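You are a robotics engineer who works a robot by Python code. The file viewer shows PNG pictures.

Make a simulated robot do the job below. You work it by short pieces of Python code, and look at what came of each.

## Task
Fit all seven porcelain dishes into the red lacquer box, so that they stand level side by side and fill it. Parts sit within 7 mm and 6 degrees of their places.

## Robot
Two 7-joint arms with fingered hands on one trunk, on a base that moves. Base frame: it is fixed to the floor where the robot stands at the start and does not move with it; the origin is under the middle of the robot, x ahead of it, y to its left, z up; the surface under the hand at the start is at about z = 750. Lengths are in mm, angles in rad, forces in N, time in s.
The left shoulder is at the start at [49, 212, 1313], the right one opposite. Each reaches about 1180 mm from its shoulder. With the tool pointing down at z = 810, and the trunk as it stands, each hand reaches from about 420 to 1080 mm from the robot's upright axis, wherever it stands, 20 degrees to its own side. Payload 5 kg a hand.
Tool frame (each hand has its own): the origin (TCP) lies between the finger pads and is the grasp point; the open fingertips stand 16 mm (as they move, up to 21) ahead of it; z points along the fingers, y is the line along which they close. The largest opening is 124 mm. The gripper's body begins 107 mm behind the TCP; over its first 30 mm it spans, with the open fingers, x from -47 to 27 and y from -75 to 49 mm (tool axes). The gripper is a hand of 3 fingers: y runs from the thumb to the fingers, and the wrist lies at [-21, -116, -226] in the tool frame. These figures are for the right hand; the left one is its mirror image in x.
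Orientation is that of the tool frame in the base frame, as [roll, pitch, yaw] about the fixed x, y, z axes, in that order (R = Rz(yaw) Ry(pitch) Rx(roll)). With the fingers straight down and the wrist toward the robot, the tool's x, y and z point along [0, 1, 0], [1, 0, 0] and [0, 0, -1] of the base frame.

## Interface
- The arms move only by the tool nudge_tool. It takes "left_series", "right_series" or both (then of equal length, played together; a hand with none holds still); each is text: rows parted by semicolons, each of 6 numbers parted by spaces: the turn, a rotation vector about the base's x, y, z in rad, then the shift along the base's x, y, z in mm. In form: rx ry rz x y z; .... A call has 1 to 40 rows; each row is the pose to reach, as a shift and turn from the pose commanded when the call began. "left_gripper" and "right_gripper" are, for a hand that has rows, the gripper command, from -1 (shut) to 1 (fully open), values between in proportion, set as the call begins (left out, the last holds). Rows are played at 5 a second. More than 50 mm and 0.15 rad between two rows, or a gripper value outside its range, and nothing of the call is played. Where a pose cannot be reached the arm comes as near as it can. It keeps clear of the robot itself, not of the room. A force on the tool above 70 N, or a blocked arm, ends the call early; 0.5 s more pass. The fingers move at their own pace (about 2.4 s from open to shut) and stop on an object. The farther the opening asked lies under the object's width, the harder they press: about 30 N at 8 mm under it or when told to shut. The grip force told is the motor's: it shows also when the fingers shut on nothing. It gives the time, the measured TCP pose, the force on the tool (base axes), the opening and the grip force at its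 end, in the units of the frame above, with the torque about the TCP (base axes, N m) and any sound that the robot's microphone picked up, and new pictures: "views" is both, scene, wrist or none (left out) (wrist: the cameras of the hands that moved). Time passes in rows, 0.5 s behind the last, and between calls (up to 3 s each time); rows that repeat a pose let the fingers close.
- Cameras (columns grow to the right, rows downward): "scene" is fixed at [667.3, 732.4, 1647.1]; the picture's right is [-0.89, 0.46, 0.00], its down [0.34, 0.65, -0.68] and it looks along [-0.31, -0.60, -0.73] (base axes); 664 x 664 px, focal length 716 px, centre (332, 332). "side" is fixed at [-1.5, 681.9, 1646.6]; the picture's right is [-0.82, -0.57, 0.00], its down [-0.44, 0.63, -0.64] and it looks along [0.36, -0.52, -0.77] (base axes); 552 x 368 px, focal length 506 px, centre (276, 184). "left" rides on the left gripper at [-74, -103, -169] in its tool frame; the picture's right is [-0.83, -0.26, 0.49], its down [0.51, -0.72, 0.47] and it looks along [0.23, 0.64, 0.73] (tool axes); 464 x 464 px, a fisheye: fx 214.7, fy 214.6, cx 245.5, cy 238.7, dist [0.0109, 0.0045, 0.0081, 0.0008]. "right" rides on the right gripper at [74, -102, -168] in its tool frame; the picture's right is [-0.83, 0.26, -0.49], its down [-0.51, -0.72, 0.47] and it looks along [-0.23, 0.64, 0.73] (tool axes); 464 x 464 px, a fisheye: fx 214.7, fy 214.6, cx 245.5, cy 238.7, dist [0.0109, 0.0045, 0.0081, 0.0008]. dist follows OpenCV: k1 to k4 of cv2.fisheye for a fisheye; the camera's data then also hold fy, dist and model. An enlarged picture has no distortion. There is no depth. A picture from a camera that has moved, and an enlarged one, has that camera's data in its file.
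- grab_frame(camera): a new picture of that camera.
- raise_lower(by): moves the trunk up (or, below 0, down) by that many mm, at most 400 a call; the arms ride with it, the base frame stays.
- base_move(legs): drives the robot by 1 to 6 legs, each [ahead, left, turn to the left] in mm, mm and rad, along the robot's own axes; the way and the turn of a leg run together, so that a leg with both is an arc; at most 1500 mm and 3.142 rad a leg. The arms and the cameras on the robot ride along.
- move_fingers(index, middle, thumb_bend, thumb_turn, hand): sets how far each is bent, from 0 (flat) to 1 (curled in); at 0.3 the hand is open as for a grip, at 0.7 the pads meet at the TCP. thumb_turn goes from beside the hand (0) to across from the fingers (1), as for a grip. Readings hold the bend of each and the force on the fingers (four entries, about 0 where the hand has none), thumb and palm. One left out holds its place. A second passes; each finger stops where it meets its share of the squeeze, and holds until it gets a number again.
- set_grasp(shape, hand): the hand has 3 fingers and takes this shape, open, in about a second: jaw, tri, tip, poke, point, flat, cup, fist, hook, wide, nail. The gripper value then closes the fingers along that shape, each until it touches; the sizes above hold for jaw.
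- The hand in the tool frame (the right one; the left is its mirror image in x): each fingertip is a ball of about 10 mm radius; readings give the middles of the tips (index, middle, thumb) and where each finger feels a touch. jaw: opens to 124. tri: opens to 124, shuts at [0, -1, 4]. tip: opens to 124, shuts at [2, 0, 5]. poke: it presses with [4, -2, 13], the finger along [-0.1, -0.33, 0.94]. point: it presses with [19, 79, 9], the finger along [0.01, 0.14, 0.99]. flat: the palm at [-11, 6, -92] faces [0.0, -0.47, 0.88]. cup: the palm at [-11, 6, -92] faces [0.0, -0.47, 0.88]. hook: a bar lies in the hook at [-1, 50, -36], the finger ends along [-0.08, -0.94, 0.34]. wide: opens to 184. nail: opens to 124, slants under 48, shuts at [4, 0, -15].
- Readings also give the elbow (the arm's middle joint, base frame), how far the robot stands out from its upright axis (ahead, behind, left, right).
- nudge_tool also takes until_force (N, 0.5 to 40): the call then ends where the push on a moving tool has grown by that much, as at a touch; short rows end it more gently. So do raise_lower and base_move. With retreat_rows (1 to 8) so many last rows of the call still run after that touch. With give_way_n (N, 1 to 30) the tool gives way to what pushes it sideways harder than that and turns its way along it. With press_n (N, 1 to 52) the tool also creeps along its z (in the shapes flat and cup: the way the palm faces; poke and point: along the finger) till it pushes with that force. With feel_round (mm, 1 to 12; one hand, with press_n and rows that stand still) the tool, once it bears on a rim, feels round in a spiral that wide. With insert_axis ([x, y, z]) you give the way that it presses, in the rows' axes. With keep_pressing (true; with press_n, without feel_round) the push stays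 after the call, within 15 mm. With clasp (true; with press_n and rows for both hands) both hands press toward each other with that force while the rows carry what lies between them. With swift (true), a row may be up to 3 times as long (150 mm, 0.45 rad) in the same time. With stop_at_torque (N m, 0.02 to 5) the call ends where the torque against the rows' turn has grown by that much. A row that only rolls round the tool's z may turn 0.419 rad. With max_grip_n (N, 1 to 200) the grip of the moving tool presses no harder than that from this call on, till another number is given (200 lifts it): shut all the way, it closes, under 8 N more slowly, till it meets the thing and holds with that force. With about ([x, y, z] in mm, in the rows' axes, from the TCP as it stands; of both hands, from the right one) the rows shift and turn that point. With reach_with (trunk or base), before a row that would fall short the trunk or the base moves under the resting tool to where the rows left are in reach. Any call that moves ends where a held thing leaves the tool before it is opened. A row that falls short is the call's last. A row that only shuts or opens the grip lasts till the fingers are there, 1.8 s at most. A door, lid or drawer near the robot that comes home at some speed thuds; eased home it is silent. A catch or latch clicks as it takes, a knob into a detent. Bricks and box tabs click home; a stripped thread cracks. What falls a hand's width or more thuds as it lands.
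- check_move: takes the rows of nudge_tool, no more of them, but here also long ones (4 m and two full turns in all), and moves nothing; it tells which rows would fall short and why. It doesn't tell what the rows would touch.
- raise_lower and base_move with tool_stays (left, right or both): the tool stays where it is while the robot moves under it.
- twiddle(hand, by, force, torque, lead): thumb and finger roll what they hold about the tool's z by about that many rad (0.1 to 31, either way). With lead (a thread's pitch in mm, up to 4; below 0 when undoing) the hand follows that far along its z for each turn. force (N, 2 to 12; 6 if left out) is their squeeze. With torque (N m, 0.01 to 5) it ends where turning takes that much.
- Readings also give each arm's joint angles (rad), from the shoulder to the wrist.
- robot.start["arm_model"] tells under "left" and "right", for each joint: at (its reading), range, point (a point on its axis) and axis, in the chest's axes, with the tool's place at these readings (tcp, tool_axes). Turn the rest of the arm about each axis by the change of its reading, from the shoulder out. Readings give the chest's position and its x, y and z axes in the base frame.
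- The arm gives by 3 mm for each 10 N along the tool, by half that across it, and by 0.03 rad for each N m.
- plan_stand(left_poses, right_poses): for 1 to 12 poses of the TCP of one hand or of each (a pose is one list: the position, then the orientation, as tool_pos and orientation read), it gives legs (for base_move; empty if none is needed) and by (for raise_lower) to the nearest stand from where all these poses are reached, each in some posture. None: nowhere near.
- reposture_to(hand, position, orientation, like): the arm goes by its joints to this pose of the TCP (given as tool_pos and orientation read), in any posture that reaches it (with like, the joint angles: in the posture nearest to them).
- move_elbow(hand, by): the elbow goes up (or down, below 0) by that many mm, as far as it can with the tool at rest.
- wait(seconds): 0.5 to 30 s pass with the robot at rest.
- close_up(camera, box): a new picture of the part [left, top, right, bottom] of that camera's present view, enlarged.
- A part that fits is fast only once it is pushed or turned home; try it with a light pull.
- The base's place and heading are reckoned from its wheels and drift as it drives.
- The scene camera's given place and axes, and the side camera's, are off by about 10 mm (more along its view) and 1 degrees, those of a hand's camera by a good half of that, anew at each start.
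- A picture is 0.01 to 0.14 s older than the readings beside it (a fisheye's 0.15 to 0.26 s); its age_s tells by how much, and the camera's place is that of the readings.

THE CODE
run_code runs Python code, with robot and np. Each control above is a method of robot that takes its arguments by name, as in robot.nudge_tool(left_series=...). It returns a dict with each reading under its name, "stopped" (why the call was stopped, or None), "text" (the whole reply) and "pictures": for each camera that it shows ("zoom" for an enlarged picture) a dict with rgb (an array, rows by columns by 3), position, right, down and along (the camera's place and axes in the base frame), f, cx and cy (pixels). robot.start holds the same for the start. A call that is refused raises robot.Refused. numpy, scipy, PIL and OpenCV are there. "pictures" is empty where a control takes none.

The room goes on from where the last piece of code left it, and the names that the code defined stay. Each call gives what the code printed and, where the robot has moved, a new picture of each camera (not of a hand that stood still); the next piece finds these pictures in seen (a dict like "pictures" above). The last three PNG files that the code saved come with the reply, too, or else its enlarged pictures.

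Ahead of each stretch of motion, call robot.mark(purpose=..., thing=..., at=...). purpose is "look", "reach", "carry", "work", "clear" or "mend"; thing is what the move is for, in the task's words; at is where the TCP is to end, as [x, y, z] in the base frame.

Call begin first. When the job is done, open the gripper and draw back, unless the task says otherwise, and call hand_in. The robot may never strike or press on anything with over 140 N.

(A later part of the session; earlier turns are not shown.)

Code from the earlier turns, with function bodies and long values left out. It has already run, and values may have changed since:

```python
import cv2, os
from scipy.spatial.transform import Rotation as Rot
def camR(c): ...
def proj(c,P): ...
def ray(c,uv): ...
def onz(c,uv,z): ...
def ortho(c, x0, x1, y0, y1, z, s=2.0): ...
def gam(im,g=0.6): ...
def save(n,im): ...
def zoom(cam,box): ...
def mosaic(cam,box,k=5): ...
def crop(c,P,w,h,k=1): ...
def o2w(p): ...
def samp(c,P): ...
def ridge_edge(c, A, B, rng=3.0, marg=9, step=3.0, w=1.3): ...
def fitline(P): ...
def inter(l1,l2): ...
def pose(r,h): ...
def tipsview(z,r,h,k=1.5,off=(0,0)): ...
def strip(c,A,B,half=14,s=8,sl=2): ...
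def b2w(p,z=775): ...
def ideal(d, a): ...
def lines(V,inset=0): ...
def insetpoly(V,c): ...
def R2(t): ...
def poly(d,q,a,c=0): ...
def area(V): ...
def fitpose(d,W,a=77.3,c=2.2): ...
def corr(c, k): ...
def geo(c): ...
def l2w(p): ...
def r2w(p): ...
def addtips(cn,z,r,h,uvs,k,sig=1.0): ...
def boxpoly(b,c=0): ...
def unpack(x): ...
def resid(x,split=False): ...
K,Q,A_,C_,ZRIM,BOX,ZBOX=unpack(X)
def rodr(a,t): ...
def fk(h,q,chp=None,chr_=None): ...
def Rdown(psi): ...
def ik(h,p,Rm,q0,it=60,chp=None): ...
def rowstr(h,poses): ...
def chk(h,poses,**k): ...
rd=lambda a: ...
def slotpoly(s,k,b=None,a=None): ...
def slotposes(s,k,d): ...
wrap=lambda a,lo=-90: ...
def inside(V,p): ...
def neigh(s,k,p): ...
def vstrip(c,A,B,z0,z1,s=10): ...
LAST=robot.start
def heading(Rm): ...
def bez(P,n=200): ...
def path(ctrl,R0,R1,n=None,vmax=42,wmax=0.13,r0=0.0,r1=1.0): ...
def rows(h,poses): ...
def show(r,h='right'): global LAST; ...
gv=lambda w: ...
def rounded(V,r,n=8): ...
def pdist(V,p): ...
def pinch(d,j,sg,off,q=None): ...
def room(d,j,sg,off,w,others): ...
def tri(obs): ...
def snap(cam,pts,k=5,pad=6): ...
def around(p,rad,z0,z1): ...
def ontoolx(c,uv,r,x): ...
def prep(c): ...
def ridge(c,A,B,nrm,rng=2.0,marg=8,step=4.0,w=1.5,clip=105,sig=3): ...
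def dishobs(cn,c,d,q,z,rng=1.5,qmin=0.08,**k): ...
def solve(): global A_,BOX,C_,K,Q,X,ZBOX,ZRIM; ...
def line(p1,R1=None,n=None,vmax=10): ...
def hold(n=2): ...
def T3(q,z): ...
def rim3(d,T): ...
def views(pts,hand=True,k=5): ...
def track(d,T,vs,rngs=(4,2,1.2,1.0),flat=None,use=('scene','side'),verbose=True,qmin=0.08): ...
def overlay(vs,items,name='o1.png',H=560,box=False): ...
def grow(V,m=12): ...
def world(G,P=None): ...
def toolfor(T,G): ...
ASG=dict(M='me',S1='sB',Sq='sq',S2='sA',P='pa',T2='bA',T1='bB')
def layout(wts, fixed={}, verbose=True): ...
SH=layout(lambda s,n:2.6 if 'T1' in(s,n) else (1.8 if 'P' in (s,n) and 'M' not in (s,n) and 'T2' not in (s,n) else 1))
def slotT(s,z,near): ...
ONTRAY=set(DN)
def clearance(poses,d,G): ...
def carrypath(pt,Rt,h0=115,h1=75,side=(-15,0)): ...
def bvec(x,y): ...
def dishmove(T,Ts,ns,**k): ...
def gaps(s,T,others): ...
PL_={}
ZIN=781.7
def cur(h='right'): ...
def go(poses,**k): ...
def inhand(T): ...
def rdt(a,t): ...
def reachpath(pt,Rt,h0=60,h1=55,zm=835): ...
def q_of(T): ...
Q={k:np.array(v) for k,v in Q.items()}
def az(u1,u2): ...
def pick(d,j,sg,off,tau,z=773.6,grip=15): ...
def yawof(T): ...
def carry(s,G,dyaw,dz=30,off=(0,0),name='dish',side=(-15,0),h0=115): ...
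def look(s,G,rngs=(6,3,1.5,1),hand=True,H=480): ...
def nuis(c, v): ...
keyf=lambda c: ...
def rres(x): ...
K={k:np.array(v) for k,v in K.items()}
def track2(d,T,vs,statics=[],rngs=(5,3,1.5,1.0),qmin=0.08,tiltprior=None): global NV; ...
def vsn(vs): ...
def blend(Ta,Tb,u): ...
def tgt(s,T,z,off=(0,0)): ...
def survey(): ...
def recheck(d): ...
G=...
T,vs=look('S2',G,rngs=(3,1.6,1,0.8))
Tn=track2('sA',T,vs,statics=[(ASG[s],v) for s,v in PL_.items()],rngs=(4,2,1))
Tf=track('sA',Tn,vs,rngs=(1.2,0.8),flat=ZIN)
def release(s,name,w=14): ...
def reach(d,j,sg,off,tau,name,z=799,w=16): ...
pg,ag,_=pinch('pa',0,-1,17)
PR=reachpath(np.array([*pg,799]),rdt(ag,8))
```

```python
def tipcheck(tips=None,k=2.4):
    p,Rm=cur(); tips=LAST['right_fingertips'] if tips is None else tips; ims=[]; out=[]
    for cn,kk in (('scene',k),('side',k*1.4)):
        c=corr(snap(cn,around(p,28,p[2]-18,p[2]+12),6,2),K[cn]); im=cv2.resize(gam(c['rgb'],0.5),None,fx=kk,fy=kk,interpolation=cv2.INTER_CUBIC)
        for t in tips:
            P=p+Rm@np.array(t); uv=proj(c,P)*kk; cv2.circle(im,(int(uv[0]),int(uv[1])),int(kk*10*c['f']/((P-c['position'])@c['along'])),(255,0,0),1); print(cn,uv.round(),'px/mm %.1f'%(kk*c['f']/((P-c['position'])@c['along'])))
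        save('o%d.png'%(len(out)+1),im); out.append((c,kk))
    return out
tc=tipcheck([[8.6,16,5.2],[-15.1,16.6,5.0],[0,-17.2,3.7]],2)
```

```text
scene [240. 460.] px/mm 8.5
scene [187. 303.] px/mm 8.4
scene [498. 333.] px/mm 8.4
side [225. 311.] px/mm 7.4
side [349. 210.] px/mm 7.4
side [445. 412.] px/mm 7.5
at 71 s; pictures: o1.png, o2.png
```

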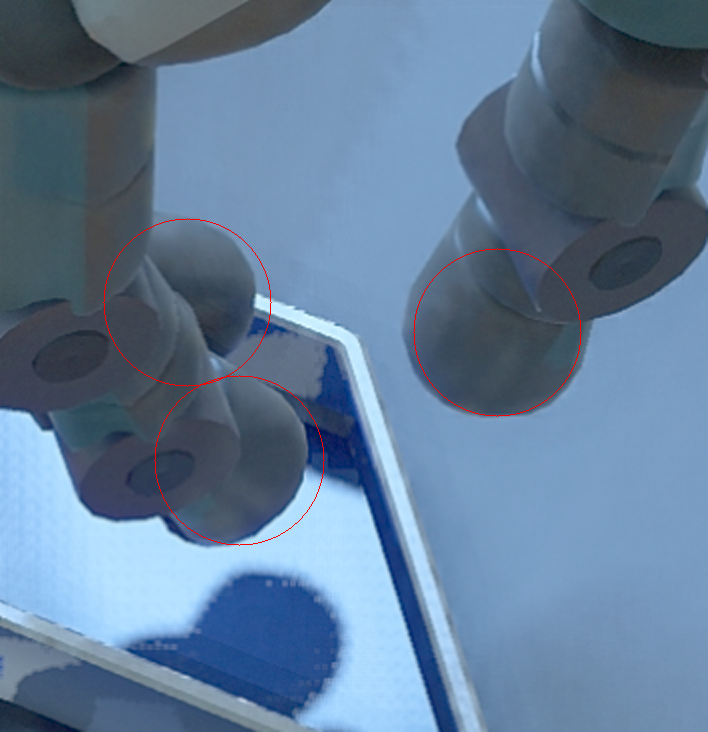

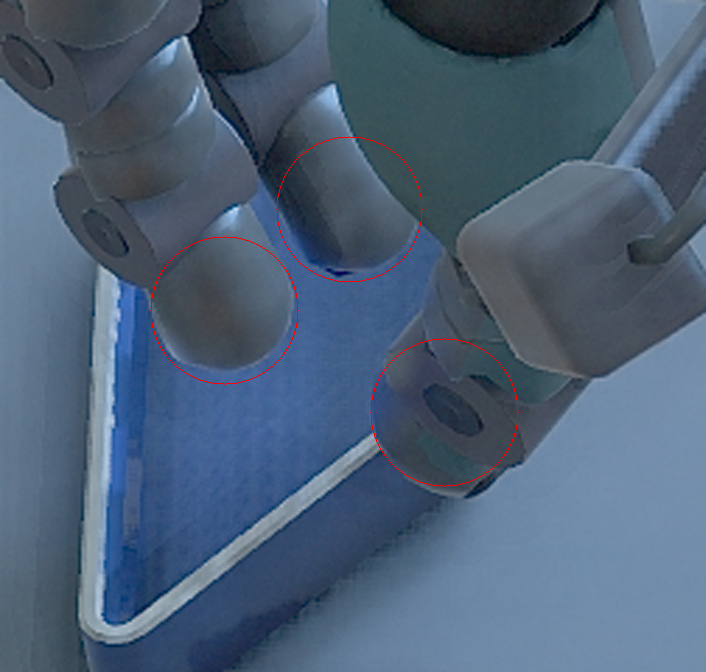

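```python
ok=pick('pa',0,-1,14.5,8,z=774.6,grip=18)
T=T3(Q['pa'],ZRIM); vs=views(grow(rim3('pa',T),15),hand=False); T=track('pa',T,vs); G=inhand(T); print(G)
if ok and LAST['right_gripper_force']>8 and np.linalg.norm(T[0][:2]-Q['pa'][:2])<5:
    Tt=slotT('P',ZIN,yawof(T)+60); print(gaps('P',Tt,PL_))
    carry('P',G,60,dz=34,off=(-3,0),name='blue parallelogram dish',side=(-70,-20),h0=125)
    T,vs=look('P',G,rngs=(8,4,2,1)); Tn=track2('pa',T,vs,statics=[(ASG[s],v) for s,v in PL_.items()])
```

```text
reading-est [-0.2 -0.2 -0.3] [0.03 0.29 0.01]
t 72.2 stop None p [561.6 142.5 774.3] head -6.58 tilt [ 7.64 -0.88] F [-0.4, 0.2, -0.7] M [0.02, 0.0, 0.01] w 13.6 gf 0.2 ff [0.1, 0.0, 0.0, 0.0, 0.1, 0.1] tips [[9.6, 15.7, 5.4], [-15.1, 16.8, 5.5], [-0.3, -17.3, 4.4]]
   reading-est [-0.1 -0.2 -0.5] [0.02 0.2  0.  ]
t 73.5 stop None p [561.6 142.5 774. ] head -6.58 tilt [ 7.64 -0.88] F [0.4, 0.0, 0.3] M [0.01, -0.01, -0.01] w 1.1 gf 12.9 ff [9.8, 5.9, 0.1, 0.0, 15.6, 0.0] tips [[9.4, 8.1, 4.0], [-14.9, 8.1, 4.5], [-0.8, -10.2, 3.5]]
[[9.2, 0.5, 2.2], [-15.1, 0.0, 3.0], [-0.5, -1.8, 3.7]] [285.3, -279.4, 902.2]
pa p [596.31 116.   775.34] yaw -97.79 up(deg) [ 1.15 -0.28] | sc0:15/-0.07 sc1:11/-0.01 sc2:15/-0.04 sc3:18/-0.00 si0:10/+0.00 si3:15/-0.03
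(array([-22.532,  37.178,   4.333]), array([[-1.   , -0.021, -0.003],
       [-0.021,  0.987,  0.158],
       [-0.001,  0.158, -0.987]]))
{'left': 1.6, 'M': 1.1, 'S2': 1.8}
18 {'plate': 33, 'tray': 26} [267.986 460.468 814.046] 54.649745795293164 [308.004 477.919 815.7  ] -36.58107439164275
   reading-est [-2.   0.   2.2] [ 0.12 -0.12 -0.24]
t 77.5 stop None p [266.  460.5 816.2] head 54.41 tilt [5.51 7.4 ] F [-0.1, 0.0, -0.9] M [-0.02, 0.03, -0.02] w 0.0 gf 17.7 ff [9.8, 5.1, 0.0, 0.0, 14.7, 0.0] tips [[7.8, 8.3, 5.1], [-16.5, 7.2, 4.6], [-0.8, -10.2, 3.5]]
elbow [271.3, -96.5, 906.4]
pred [307.429 477.877 816.382]
pa p [305.63 474.12 814.3 ] yaw -36.89 up(deg) [3.06 2.79] | sc1:20/-0.01 sc2:15/+0.01 sc3:22/-0.01 si0:11/+0.00 si1:10/-0.02 si2:15/-0.00 si3:14/+0.02
gaps {'left': 4.6, 'near': 3.9, 'M': 7.8, 'S2': -2.0}
pa p [305.54 474.35 815.34] yaw -37.08 up(deg) [4.16 3.2 ] nv [-0.002 -0.016 -0.001  2.528 -0.482  0.452] | sc1:26/-0.04 sc2:19/-0.06 sc3:29/-0.02 si0:10/-0.28 si1:13/-0.02 si2:19/-0.02 si3:19/+0.02 ri0:11/+0.04 ri3:10/-0.11 risq1:17/+0.00 risq2:10/+0.10 risA0:7/-0.08 risA2:1/-0.59
at 77 s; pictures: scene, right, side, o1.png
```

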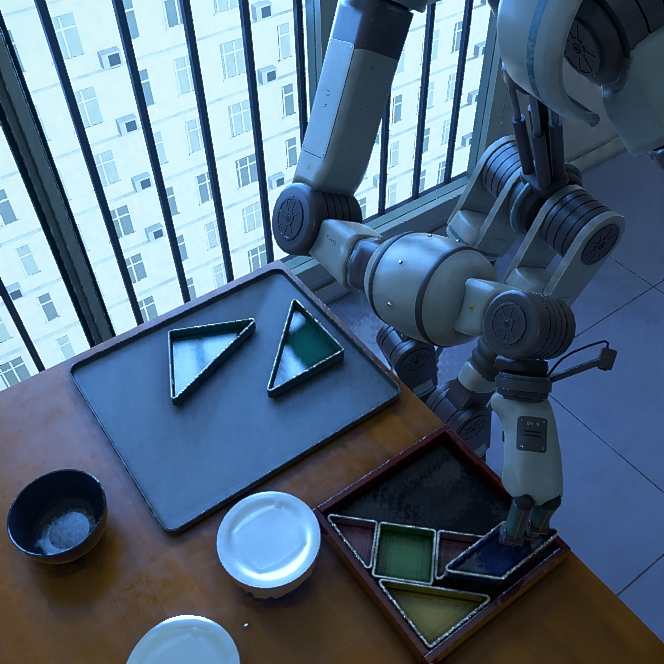

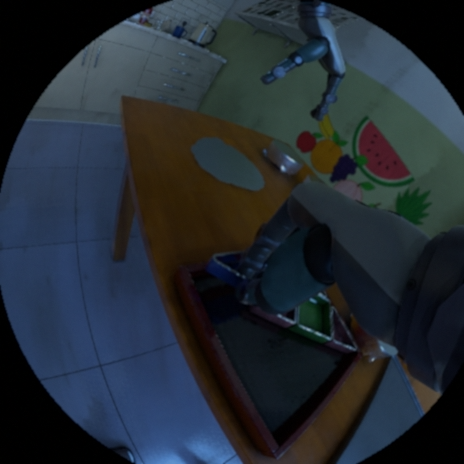

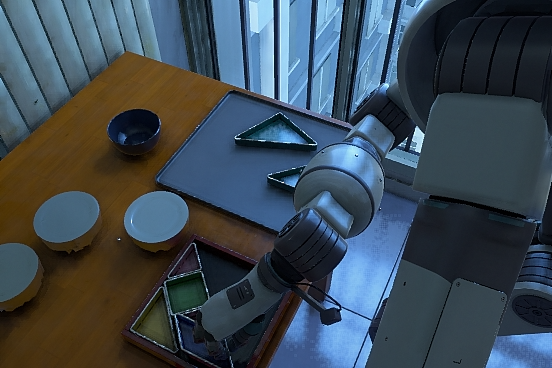

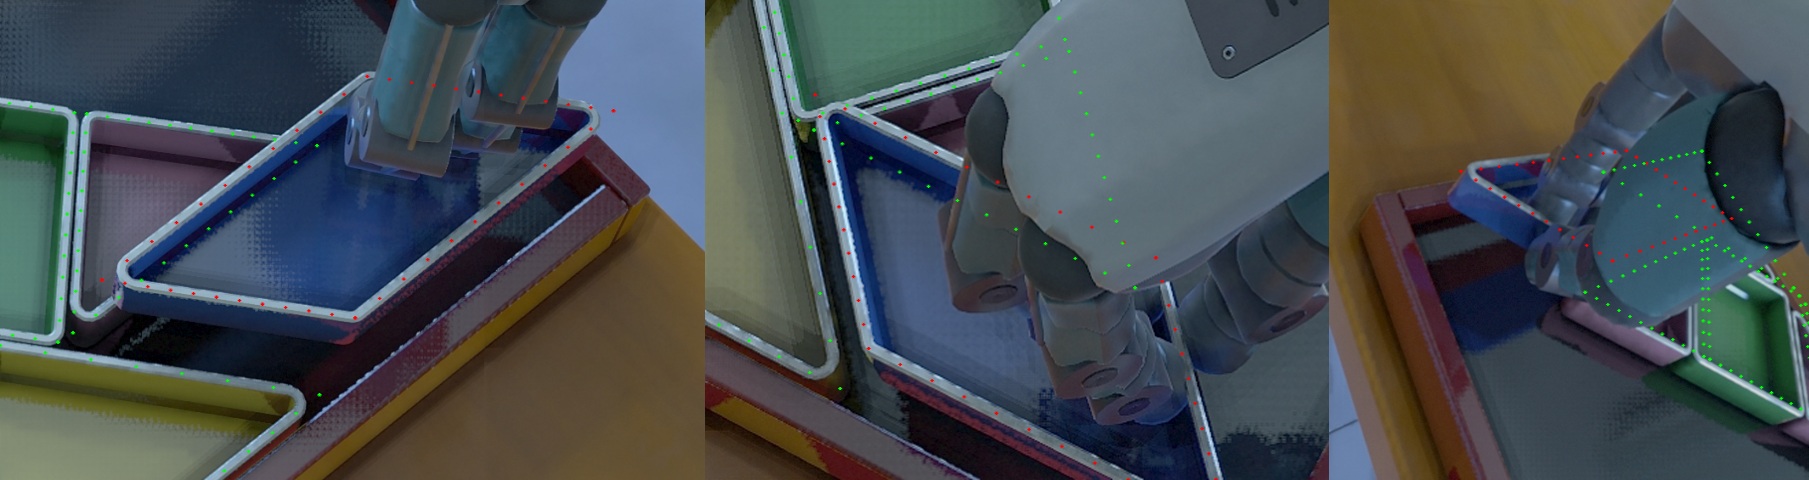

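```python
T=blend(T,Tn,0.3)
r,G=dishmove(T,[tgt('P',T,ZIN+25,(-2,0))],[3],until_force=4)
T,vs=look('P',G,rngs=(4,2,1,0.8)); Tn=track2('pa',T,vs,statics=[(ASG[s],v) for s,v in PL_.items()],rngs=(4,2,1)); print(tgt('P',T,ZIN+25,(-2,0))[0])
```

```text
reading-est [ 0.6 -1.3 -0.3] [ 0.06  0.06 -0.16]
t 78.5 stop None p [271.5 462.9 803.5] head 54.95 tilt [ 8.64 10.27] F [-0.3, -0.1, -1.2] M [0.0, 0.04, 0.0] w 0.0 gf 18.0 ff [10.8, 6.2, 0.0, 0.0, 17.0, 0.0] tips [[9.1, 8.8, 4.3], [-15.0, 8.0, 4.9], [-0.8, -10.2, 3.5]]
pred [309.172 477.64  806.595]
pa p [309.87 477.83 806.92] yaw -36.03 up(deg) [ 0.47 -0.48] | sc0:2/+0.03 sc1:19/+0.02 sc2:15/+0.00 sc3:23/-0.01 si0:7/+0.03 si1:12/-0.10 si2:14/-0.03 si3:13/+0.12
gaps {'left': 1.7, 'M': 1.6, 'S2': 1.9}
pa p [309.86 477.85 806.99] yaw -36.09 up(deg) [ 0.64 -0.65] nv [-0.     0.001 -0.001  1.395 -1.323 -0.032] | sc0:4/+0.13 sc1:26/+0.02 sc2:19/-0.01 sc3:29/-0.02 si0:10/-0.12 si1:16/-0.12 si2:18/+0.05 si3:17/+0.11 ri0:11/+0.01 ri3:7/-0.24 risq1:14/-0.02 risA0:9/-0.02 risA2:5/-0.18
[308.993 478.065 806.7  ]
at 78 s; pictures: scene, right, side, o1.png
```

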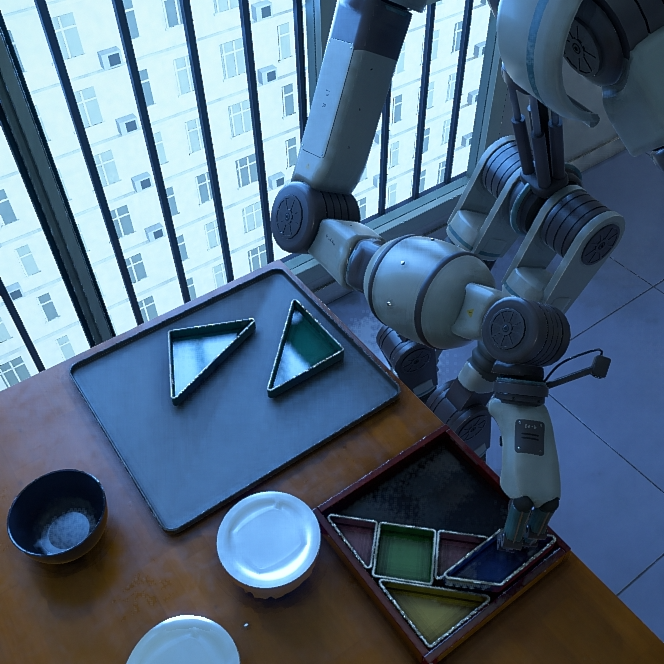

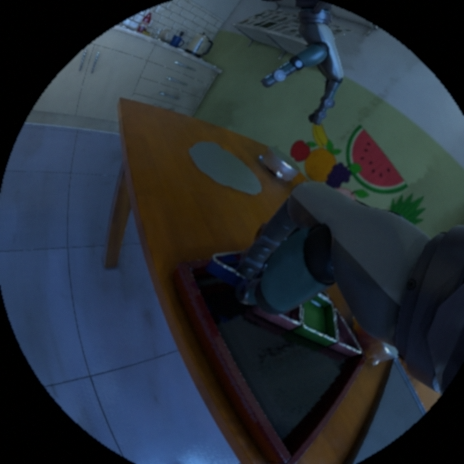

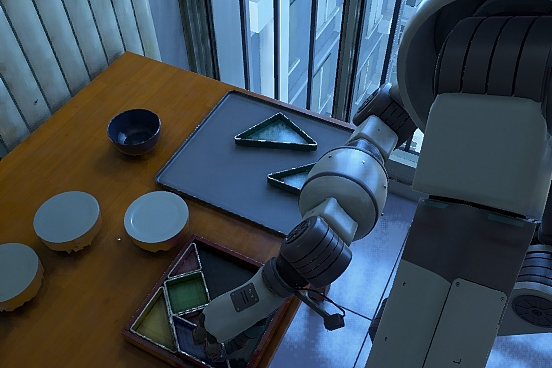

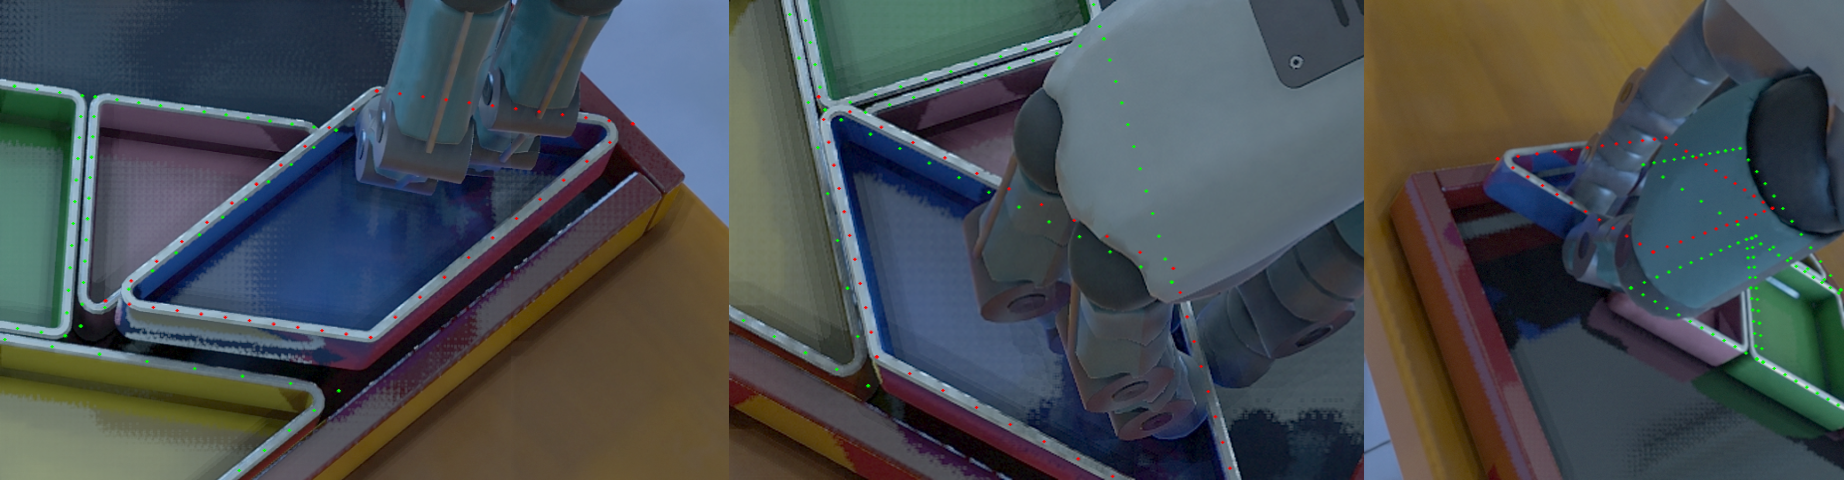

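```python
r,G=dishmove(T,[tgt('P',T,ZIN+22,(-1.2,0)),tgt('P',T,ZIN+8,(-1.2,0)),tgt('P',T,ZIN+2,(0.3,0)),tgt('P',T,ZIN-3,(0.3,0))],[1,4,2,3],until_force=3)
T,vs=look('P',G,rngs=(1.6,1,0.8)); print(tgt('P',T,ZIN)[0])
```

```text
reading-est [ 2.7  1.  -0. ] [0.16 0.2  0.03]
t 81.0 stop stopped in row 10 (right hand): the force on the tool changed by as much as was asked; the commanded pose now lies on the row's line, as far along as the tool got p [275.1 465.7 778.4] head 54.65 tilt [9.01 9.86] F [0.1, -0.1, 0.9] M [-0.02, 0.08, 0.0] w 0.0 gf 18.1 ff [11.1, 5.9, 0.0, 0.0, 17.3, 0.1] tips [[9.1, 8.8, 4.3], [-15.0, 8.0, 4.9], [-0.8, -10.2, 3.5]]
pred [312.079 478.696 781.772]
pa p [312.39 479.49 782.25] yaw -36.93 up(deg) [-0.1  -0.88] | sc0:2/+0.03 sc1:21/-0.01 sc2:15/+0.02 sc3:22/-0.01 si0:4/+0.25 si1:13/+0.06 si2:15/+0.06 si3:8/+0.12
gaps {'left': 0.2, 'M': -0.6, 'Sq': 7.6, 'S2': 2.3}
[310.971 478.358 781.7  ]
at 81 s; pictures: scene, right, side, o1.png
```

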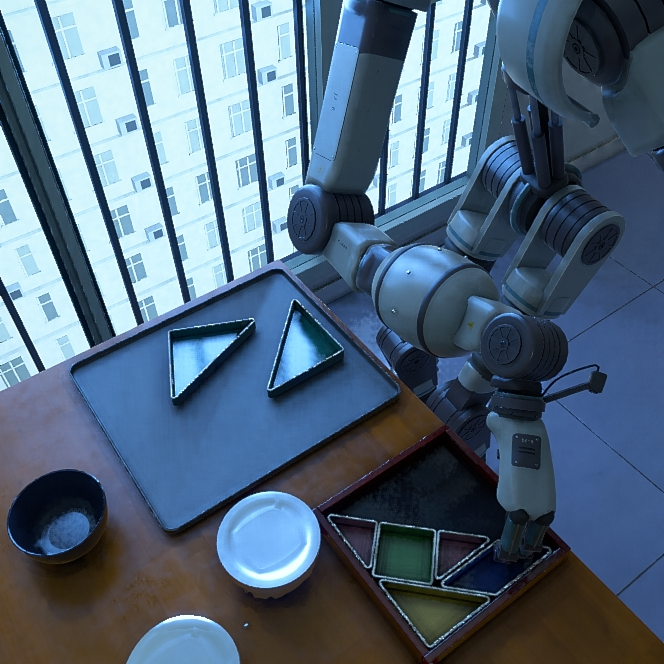

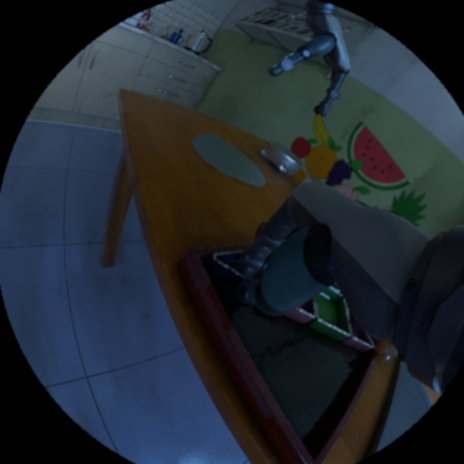

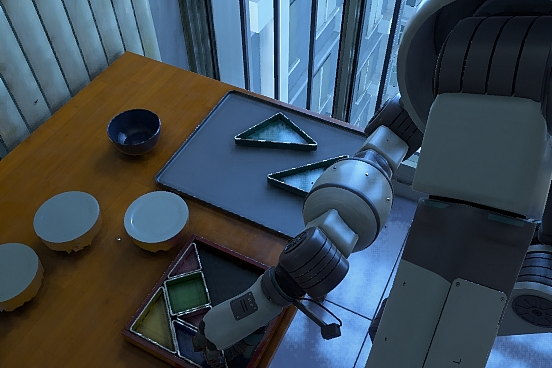

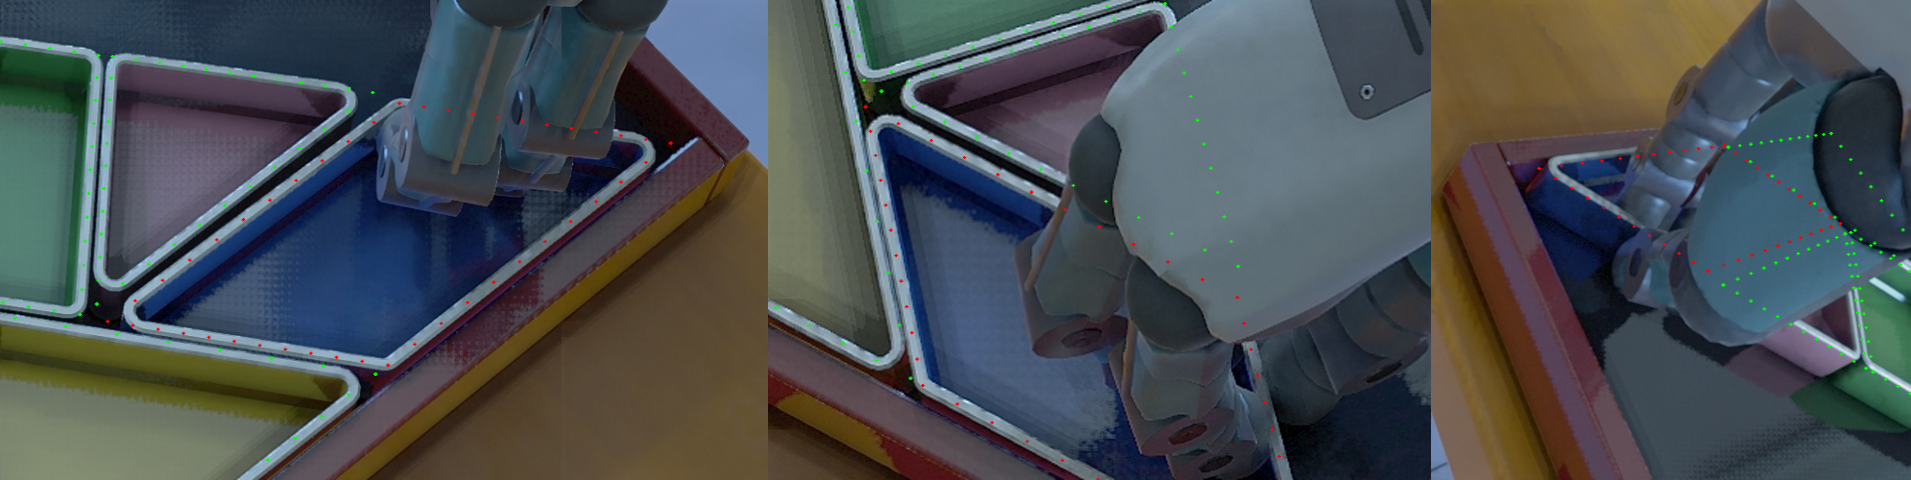

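```python
print(pinch('bA',2,-1,0),[room('bA',2,-1,o,14,ONTRAY) for o in (15,20,22,25)])
offA=float(pinch('bA',2,-1,0)[2])-1.5
PL_['P']=T; release('P','blue parallelogram dish'); reach('bA',2,-1,offA,5.5,'large green triangular dish'); vb=survey(); Tq=recheck('bA')
save('o2.png',gam(ortho(corr(vb[0][1],K['scene']),210,490,260,540,ZIN,3)))
```

```text
(array([478.03, -84.31]), np.float64(73.39446124720646), np.float64(24.171430894202555)) [(15, [np.float64(5.5), np.float64(5.5), np.float64(5.5)], 'com 9'), (20, [np.float64(5.5), np.float64(5.5), np.float64(5.5)], 'com 4'), (22, [np.float64(5.5), np.float64(5.5), np.float64(5.5)], 'com 2'), (25, [np.float64(5.5), np.float64(5.5), np.float64(5.5)], 'com -1')]
   reading-est [-0.8  0.5  0.6] [0.12 0.14 0.02]
t 82.7 stop None p [272.4 465.5 782.5] head 54.65 tilt [9.01 9.86] F [1.9, 1.9, 2.7] M [-0.01, 0.03, 0.01] w 18.8 gf 0.1 ff [0.0, 0.0, 0.1, 0.0, 3.0, 0.0] tips [[9.1, 16.9, 5.0], [-14.5, 17.7, 4.6], [0.0, -20.8, 3.5]]
   reading-est [-0.3 -0.   1. ] [ 0.2  -0.24 -0.1 ]
t 87.2 stop None p [499.5 -90.8 800. ] head 73.31 tilt [1.82 5.46] F [-0.5, -1.0, -0.2] M [-0.02, 0.0, 0.02] w 15.1 gf 0.1 ff [0.0, 0.1, 0.1, 0.0, 0.1, 0.0] tips [[9.1, 16.9, 5.0], [-14.5, 17.7, 4.6], [-1.2, -18.4, 3.3]]
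elbow [268.3, -598.5, 1138.4] [546.0, 260.0, 864.0, 679.0] [[273.0, 465.0, 794.0], [282.0, 440.0, 823.0], [303.0, 384.0, 837.0], [331.0, 313.0, 842.0], [362.0, 234.0, 843.0], [395.0, 153.0, 842.0], [428.0, 75.0, 839.0], [458.0, 5.0, 833.0], [482.0, -51.0, 824.0], [498.0, -86.0, 809.0]]
me p [411.03 484.76 781.7 ] yaw -172.02 up(deg) [ 0. -0.] | sc0:22/+0.01 sc1:30/-0.01 sc2:21/+0.01 si0:21/+0.11 si1:31/+0.03 si2:21/+0.05
    shift [0.5 0.5 0. ] off target [0.7 0.4 0. ]
sB p [447.81 360.88 781.7 ] yaw -37.00 up(deg) [ 0. -0.] | sc0:14/+0.05 sc1:22/-0.00 sc2:14/-0.00 si0:13/+0.02 si1:20/+0.11 si2:14/+0.04
    shift [-0. -0. -0.] off target [ 0.7 -0.  -0. ]
sq p [404.51 409.65 781.7 ] yaw -126.45 up(deg) [ 0. -0.] | sc0:15/-0.01 sc1:15/-0.01 sc2:15/+0.01 sc3:15/+0.01 si0:15/+0.04 si1:15/+0.02 si2:15/+0.05 si3:14/-0.02
    shift [0. 0. 0.] off target [0.5 0.1 0. ]
sA p [345.32 436.79 781.7 ] yaw 53.82 up(deg) [0. 0.] | sc0:14/+0.11 sc1:21/+0.00 sc2:14/-0.05 si0:14/+0.00 si1:19/+0.02 si2:12/+0.33
    shift [-0.  -0.1 -0. ] off target [ 0.7 -0.4  0. ]
pa p [312.6  479.75 781.7 ] yaw -37.14 up(deg) [-0.   -0.86] | sc0:14/+0.09 sc1:23/+0.00 sc2:11/+0.22 sc3:22/-0.00 si0:9/+0.32 si1:23/+0.08 si2:14/+0.08 si3:8/+0.01
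    shift [ 0.2  0.3 -0.6] off target [ 1.6  1.4 -0. ]
M {'far': 0.0, 'left': 0.3, 'Sq': 0.7, 'P': 0.4}
S1 {'far': -0.1, 'Sq': 0.7}
Sq {'far': 1.5, 'M': 0.7, 'S1': 0.7, 'S2': 0.7, 'P': 7.5}
S2 {'Sq': 0.7, 'P': 2.3}
P {'left': -0.2, 'M': 0.4, 'Sq': 7.5, 'S2': 2.3}
bA p [515.3  -43.98 774.82] yaw 73.38 up(deg) [ 0. -0.] | sc0:34/-0.04 sc1:43/-0.09 sc2:25/-0.06 si0:30/+0.01 si1:45/+0.03 si2:25/-0.01
moved [ 0.02  0.01 -0.  ]
at 87 s; pictures: scene, right, side, o1.png, o2.png
```

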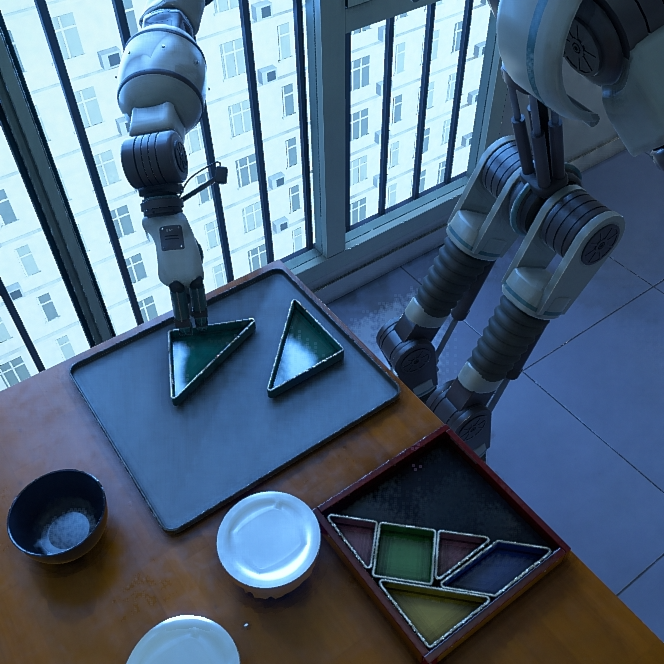

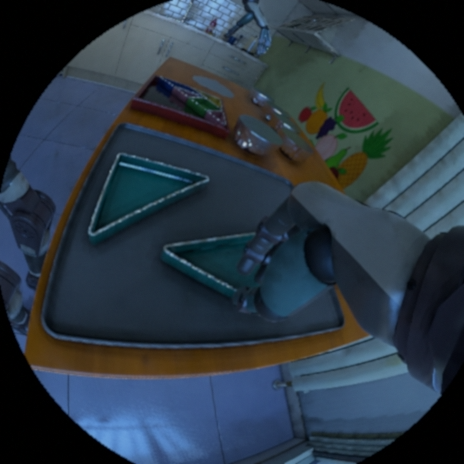

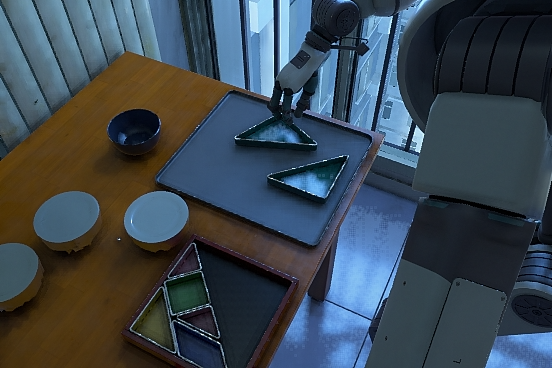

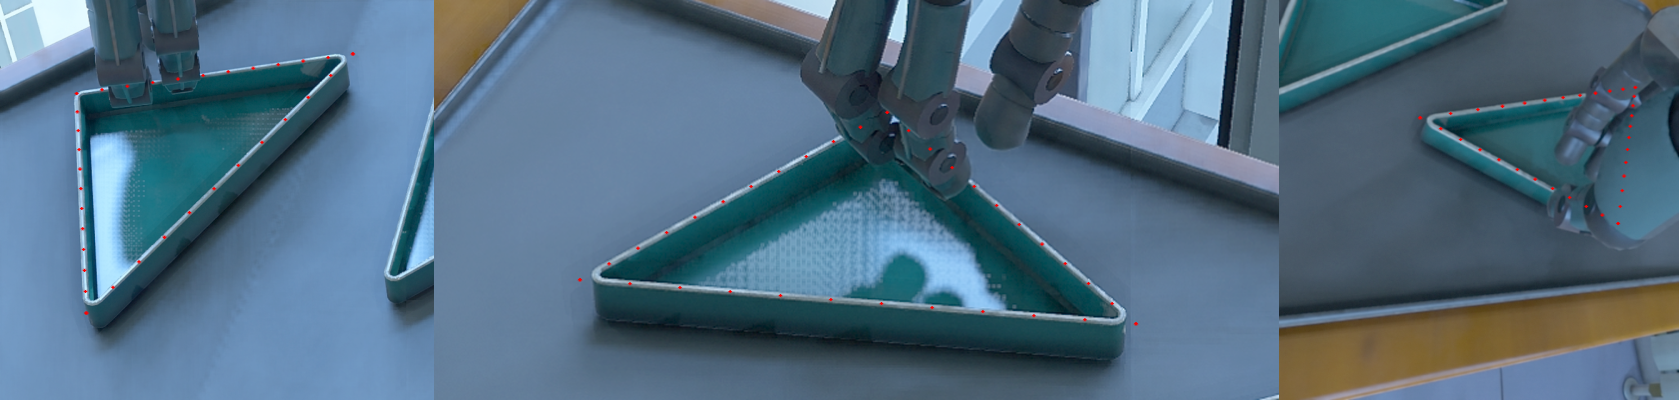

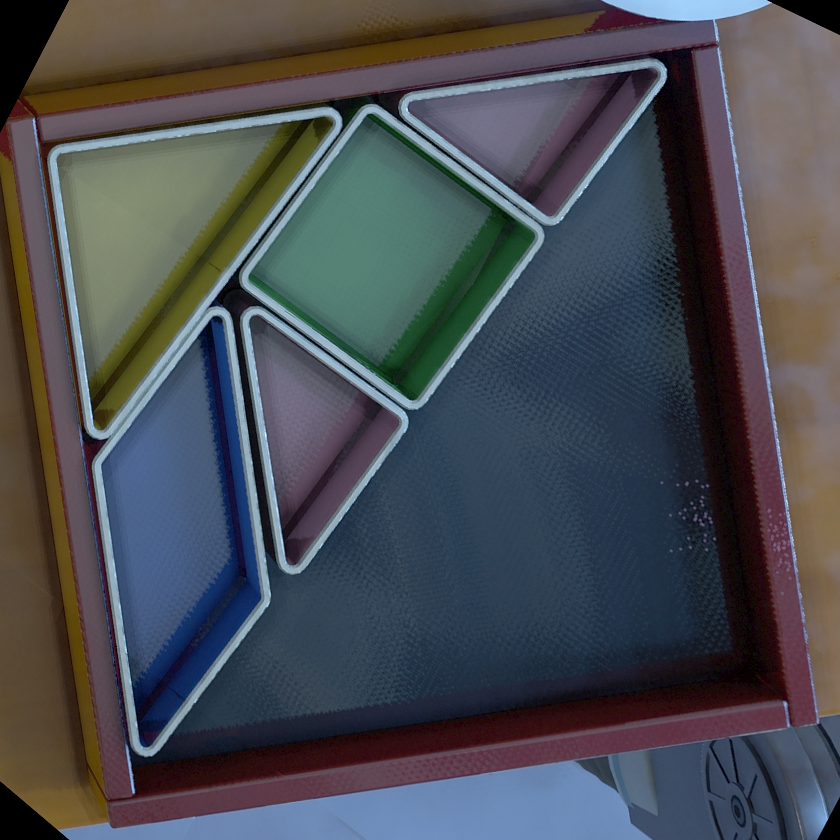

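```python
Tp=track('pa',T3(q_of(PL_['P']),ZIN),vb,rngs=(1.4,1,0.8)); PL_['P']=track('pa',T3(q_of(PL_['P']),ZIN),vb,rngs=(1.4,1,0.8),flat=ZIN)
SH['T2']=SH['T2']+bvec(-0.2,0.8)[:2]; Tt=slotT('T2',ZIN,143); print(gaps('T2',Tt,PL_)); print(gaps('T1',slotT('T1',ZIN,-126),{**PL_,'T2':Tt}))
ok=pick('bA',2,-1,offA,5.5,z=774.2,grip=32)
T=T3(Q['bA'],ZRIM); vs=views(grow(rim3('bA',T),15),hand=False); T=track('bA',T,vs); G=inhand(T); print(G)
def droop(G,deg):
    Rd=Rot.from_euler('x',deg,degrees=True).as_matrix(); c=np.array([0,0,4.3]); return c+Rd@(G[0]-c),Rd@G[1]
Gd=droop(G,8); print(world(Gd)[0])
```

```text
pa p [312.37 479.69 781.52] yaw -36.94 up(deg) [-0.6  -0.63] | sc0:15/-0.00 sc1:23/+0.00 sc2:13/+0.08 sc3:22/+0.00 si0:0/+0.57 si1:23/-0.01 si2:14/+0.06 si3:8/+0.04
pa p [312.64 479.77 781.7 ] yaw -37.12 up(deg) [-0. -0.] | sc0:15/+0.09 sc1:23/+0.11 sc2:8/+0.31 sc3:22/+0.09 si0:9/+0.22 si1:23/+0.09 si2:14/+0.17 si3:8/+0.11
{'left': 5.0, 'near': 0.7, 'S2': 0.4, 'P': 2.8}
{'right': 2.1, 'near': 7.1, 'S1': 2.4, 'Sq': 3.1, 'S2': 4.3, 'T2': 2.9}
   reading-est [0.4 0.1 0.7] [ 0.2  -0.24 -0.1 ]
t 88.7 stop None p [500.2 -90.7 774.9] head 73.31 tilt [1.82 5.46] F [0.5, -1.0, 0.0] M [-0.05, 0.01, 0.02] w 15.1 gf 0.1 ff [0.0, 0.0, 0.0, 0.1, 0.0, 0.0] tips [[9.1, 16.9, 5.0], [-14.5, 17.7, 4.6], [-1.2, -18.4, 3.3]]
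   reading-est [-0.1  0.1  0.3] [ 0.02 -0.19 -0.01]
t 90.2 stop None p [499.8 -90.7 774.7] head 73.37 tilt [1.83 5.34] F [-0.4, 0.7, -0.9] M [-0.04, 0.0, 0.01] w 0.0 gf 29.8 ff [16.8, 9.5, 0.0, 0.0, 26.0, 0.0] tips [[6.8, 8.4, 4.3], [-15.9, 8.1, 4.3], [-0.5, -9.2, 3.4]]
[[7.7, 1.8, 3.5], [-15.8, 1.2, 3.8], [-0.4, -2.0, 4.1]] [274.6, -591.3, 1131.2]
bA p [515.79 -43.9  774.98] yaw 73.09 up(deg) [-0.13  0.37] | sc0:34/-0.03 sc1:42/-0.00 sc2:24/-0.06 si0:28/-0.03 si1:44/+0.04 si2:17/-0.01
(array([-1.814, 49.276,  4.242]), array([[-0.005,  1.   ,  0.003],
       [ 0.995,  0.004,  0.103],
       [ 0.103,  0.004, -0.995]]))
[515.848 -43.709 768.108]
at 90 s; pictures: scene, right, side, 334_zoom.png, 335_zoom.png, 336_zoom.png
```

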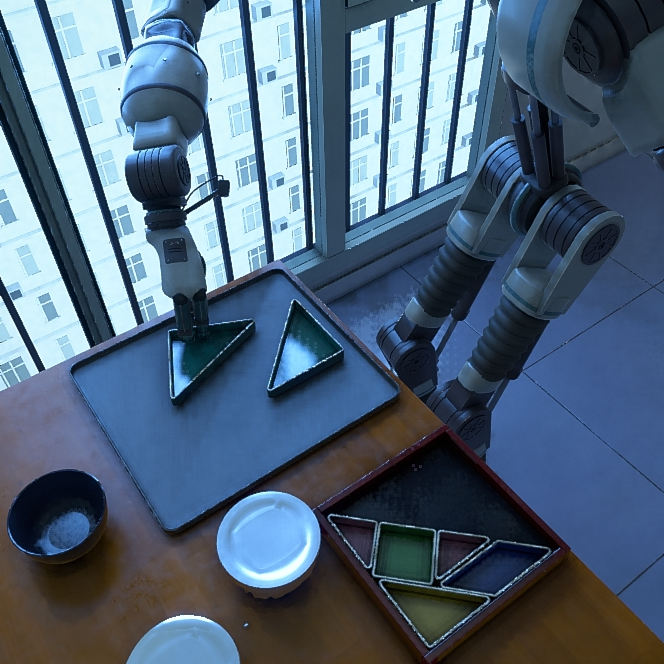

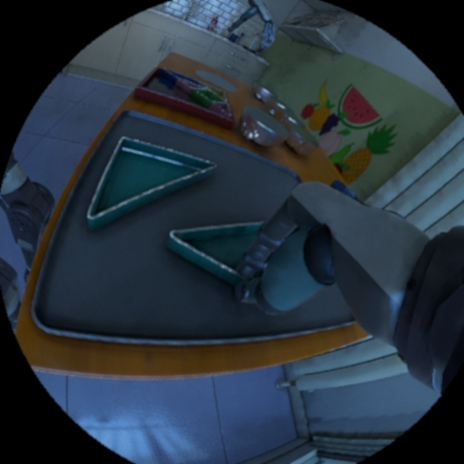

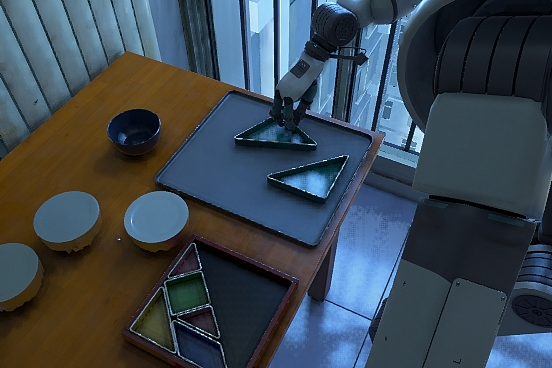

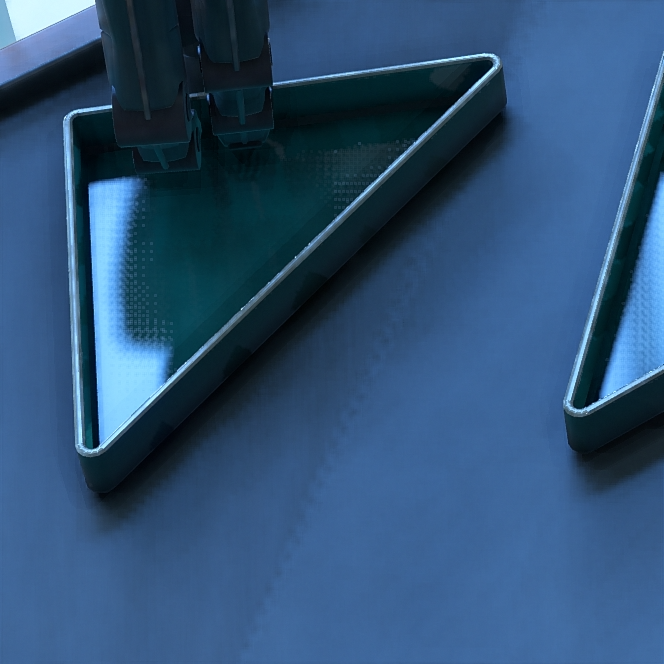

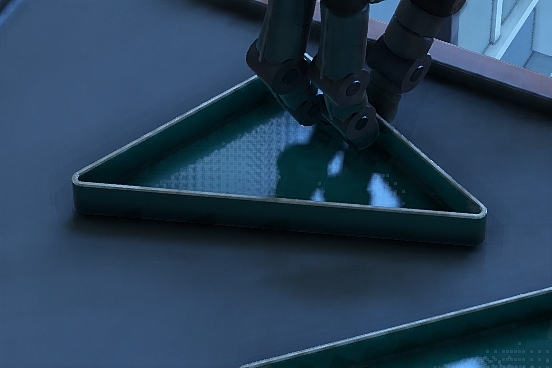

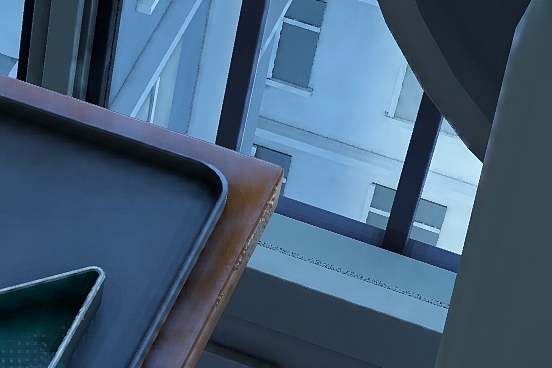

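```python
p0,R0=cur(); R1=R0@Rot.from_euler('x',-5,degrees=True).as_matrix()
robot.mark(purpose='carry',thing='large green triangular dish',at=[318.0,360.0,780.0])
r=go(path([p0,p0+[0,0,22],p0+[0,12,42]],R0,R1,n=5,r1=0.8)); print(r['right_elbow'],r.get('right_touch'))
T=world(Gd); vs=views(grow(rim3('bA',T),20),hand=False); print(T[0]); T=track('bA',T,vs,rngs=(8,5,3,1.5,1)); overlay(vs,[(rim3('bA',T),(255,0,0))],H=400); G=inhand(T); print(G)
```

```text
reading-est [-0.2  1.  -0.1] [-0.19 -0.01 -0.01]
t 91.5 stop None p [499.7 -77.8 816.3] head 73.37 tilt [3.07 9.88] F [0.2, 0.1, -2.4] M [-0.1, 0.05, 0.04] w 0.0 gf 30.2 ff [17.7, 9.5, 0.1, 0.1, 27.2, 0.0] tips [[6.8, 8.4, 4.3], [-16.1, 8.6, 4.5], [-0.5, -9.2, 3.4]]
[266.9, -603.0, 1143.0] [[7.7, 1.7, 3.0], [-16.3, 1.1, 2.8], [0.1, -1.9, 4.1]]
[515.894 -31.077 814.382]
bA p [517.76 -32.81 815.47] yaw 71.63 up(deg) [0.88 1.58] | sc0:34/+0.05 sc1:34/+0.11 sc2:19/-0.05 si0:30/-0.04 si1:48/-0.07 si2:21/+0.09
(array([-4.101, 47.892,  9.824]), array([[-0.03 ,  1.   , -0.008],
       [ 0.977,  0.031,  0.213],
       [ 0.213, -0.001, -0.977]]))
at 92 s; pictures: scene, right, side, o1.png
```

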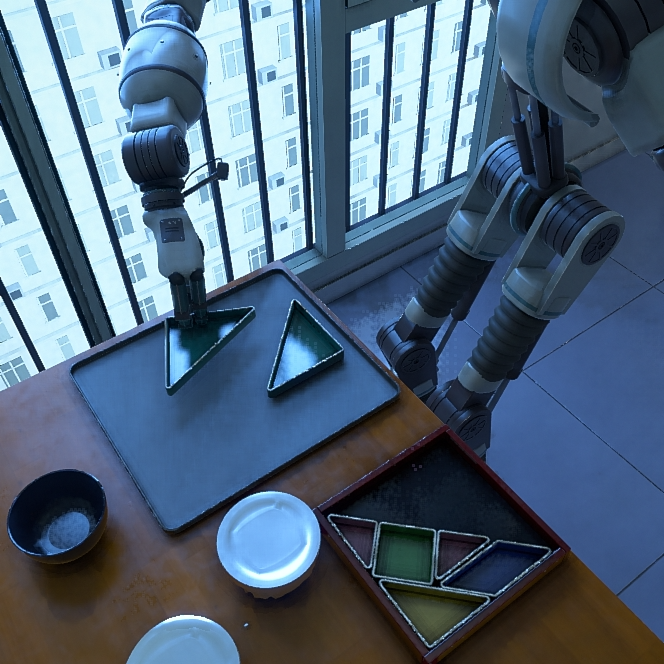

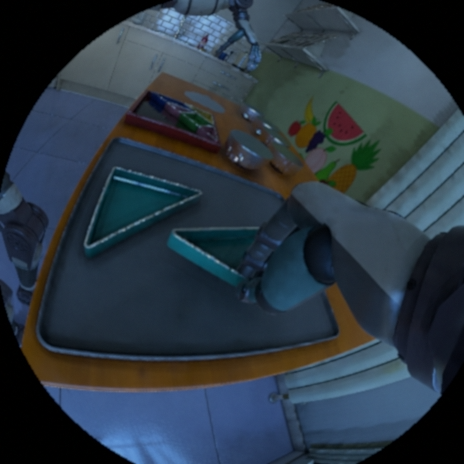

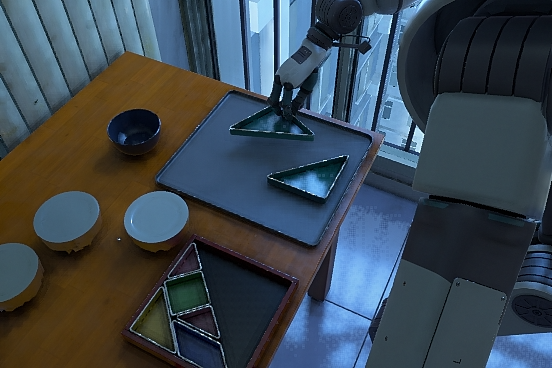

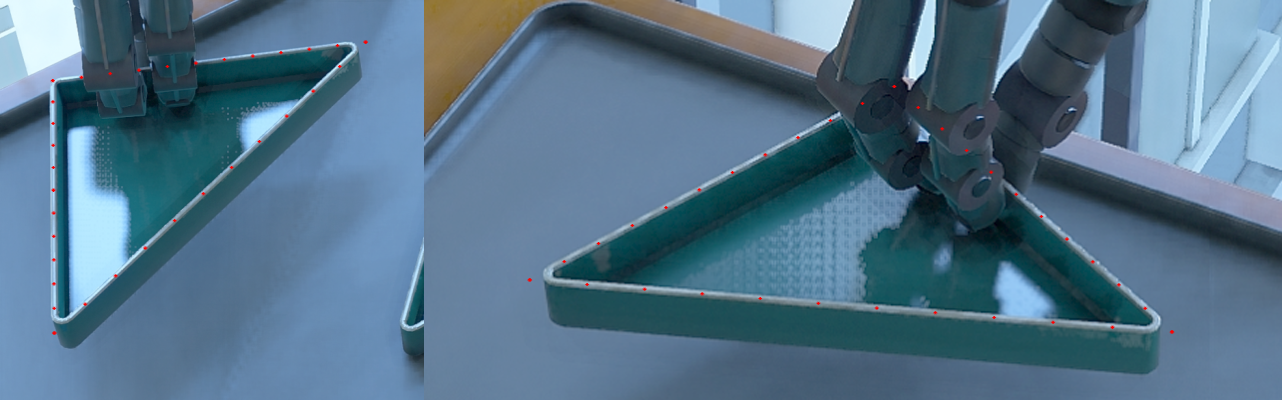

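```python
Gd=droop(G,1.0)
Tt=slotT('T2',ZIN+34,143); Tt=(Tt[0]+bvec(1.8,-4.5),Tt[1]); print(gaps('T2',Tt,PL_)); pt,Rt=toolfor(Tt,Gd); p0,R0=cur()
PR=path([p0,p0+[-15,50,40],np.array([400,150,850.]),pt+[10,-30,55],pt],R0,Rt,vmax=34,wmax=0.11,r0=0.03,r1=0.93); print(len(PR),clearance([PR[0]]*2+PR,'bA',Gd),pt,heading(Rt))
c=robot.check_move(right_series=rows('right',PR))['text']; assert c.startswith('every'),c
r=go(PR); ONTRAY.discard('bA'); print(r['right_elbow'],r.get('right_touch'))
T,vs=look('T2',Gd,rngs=(8,4,2,1)); Tn=track2('bA',T,vs,statics=[(ASG[s],v) for s,v in PL_.items()]); print(Tt[0],yawof(Tt))
```

```text
{'right': 6.6, 'near': 2.5, 'Sq': 6.3, 'S2': 2.3, 'P': 4.7}
20 {'plate': 59, 'tray': 26} [315.558 358.021 815.05 ] 145.255378430349
   reading-est [ 0.2 -0.  -0.8] [-0.19 -0.18  0.12]
t 95.9 stop None p [315.8 358.  814.2] head 145.36 tilt [-10.4    7.69] F [0.4, -0.7, -1.4] M [-0.08, -0.05, 0.0] w 0.0 gf 29.8 ff [18.0, 9.9, 0.1, 0.1, 27.8, 0.0] tips [[6.8, 8.4, 4.3], [-16.1, 8.6, 4.5], [-0.5, -9.2, 3.4]]
[446.1, -157.9, 1051.6] [[8.4, 2.6, 3.4], [-15.9, 1.2, 3.2], [-1.4, -1.0, 4.4]]
pred [277.774 389.331 815.378]
bA p [276.24 384.85 816.43] yaw 143.65 up(deg) [-0.48  0.32] | sc0:34/+0.03 sc1:37/-0.02 sc2:10/-0.35 si0:32/-0.08 si1:47/-0.04 si2:21/+0.03
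gaps {'right': 2.2, 'near': 0.0, 'S2': 6.9}
bA p [276.23 384.83 816.42] yaw 143.64 up(deg) [-0.48  0.37] nv [ 0.002  0.002  0.001  2.519 -3.722  3.724] | sc0:44/+0.02 sc1:49/-0.01 sc2:10/-0.42 si0:43/-0.10 si1:63/-0.04 si2:28/+0.04 ri1:41/+0.03 ri2:25/+0.00 risq0:17/+0.01 risq1:20/-0.01 risA0:3/+0.58 risA1:8/+0.32 ripa1:8/+0.17
[277.722 389.36  815.7  ] 143.41892560835726
at 96 s; pictures: scene, right, side, o1.png
```

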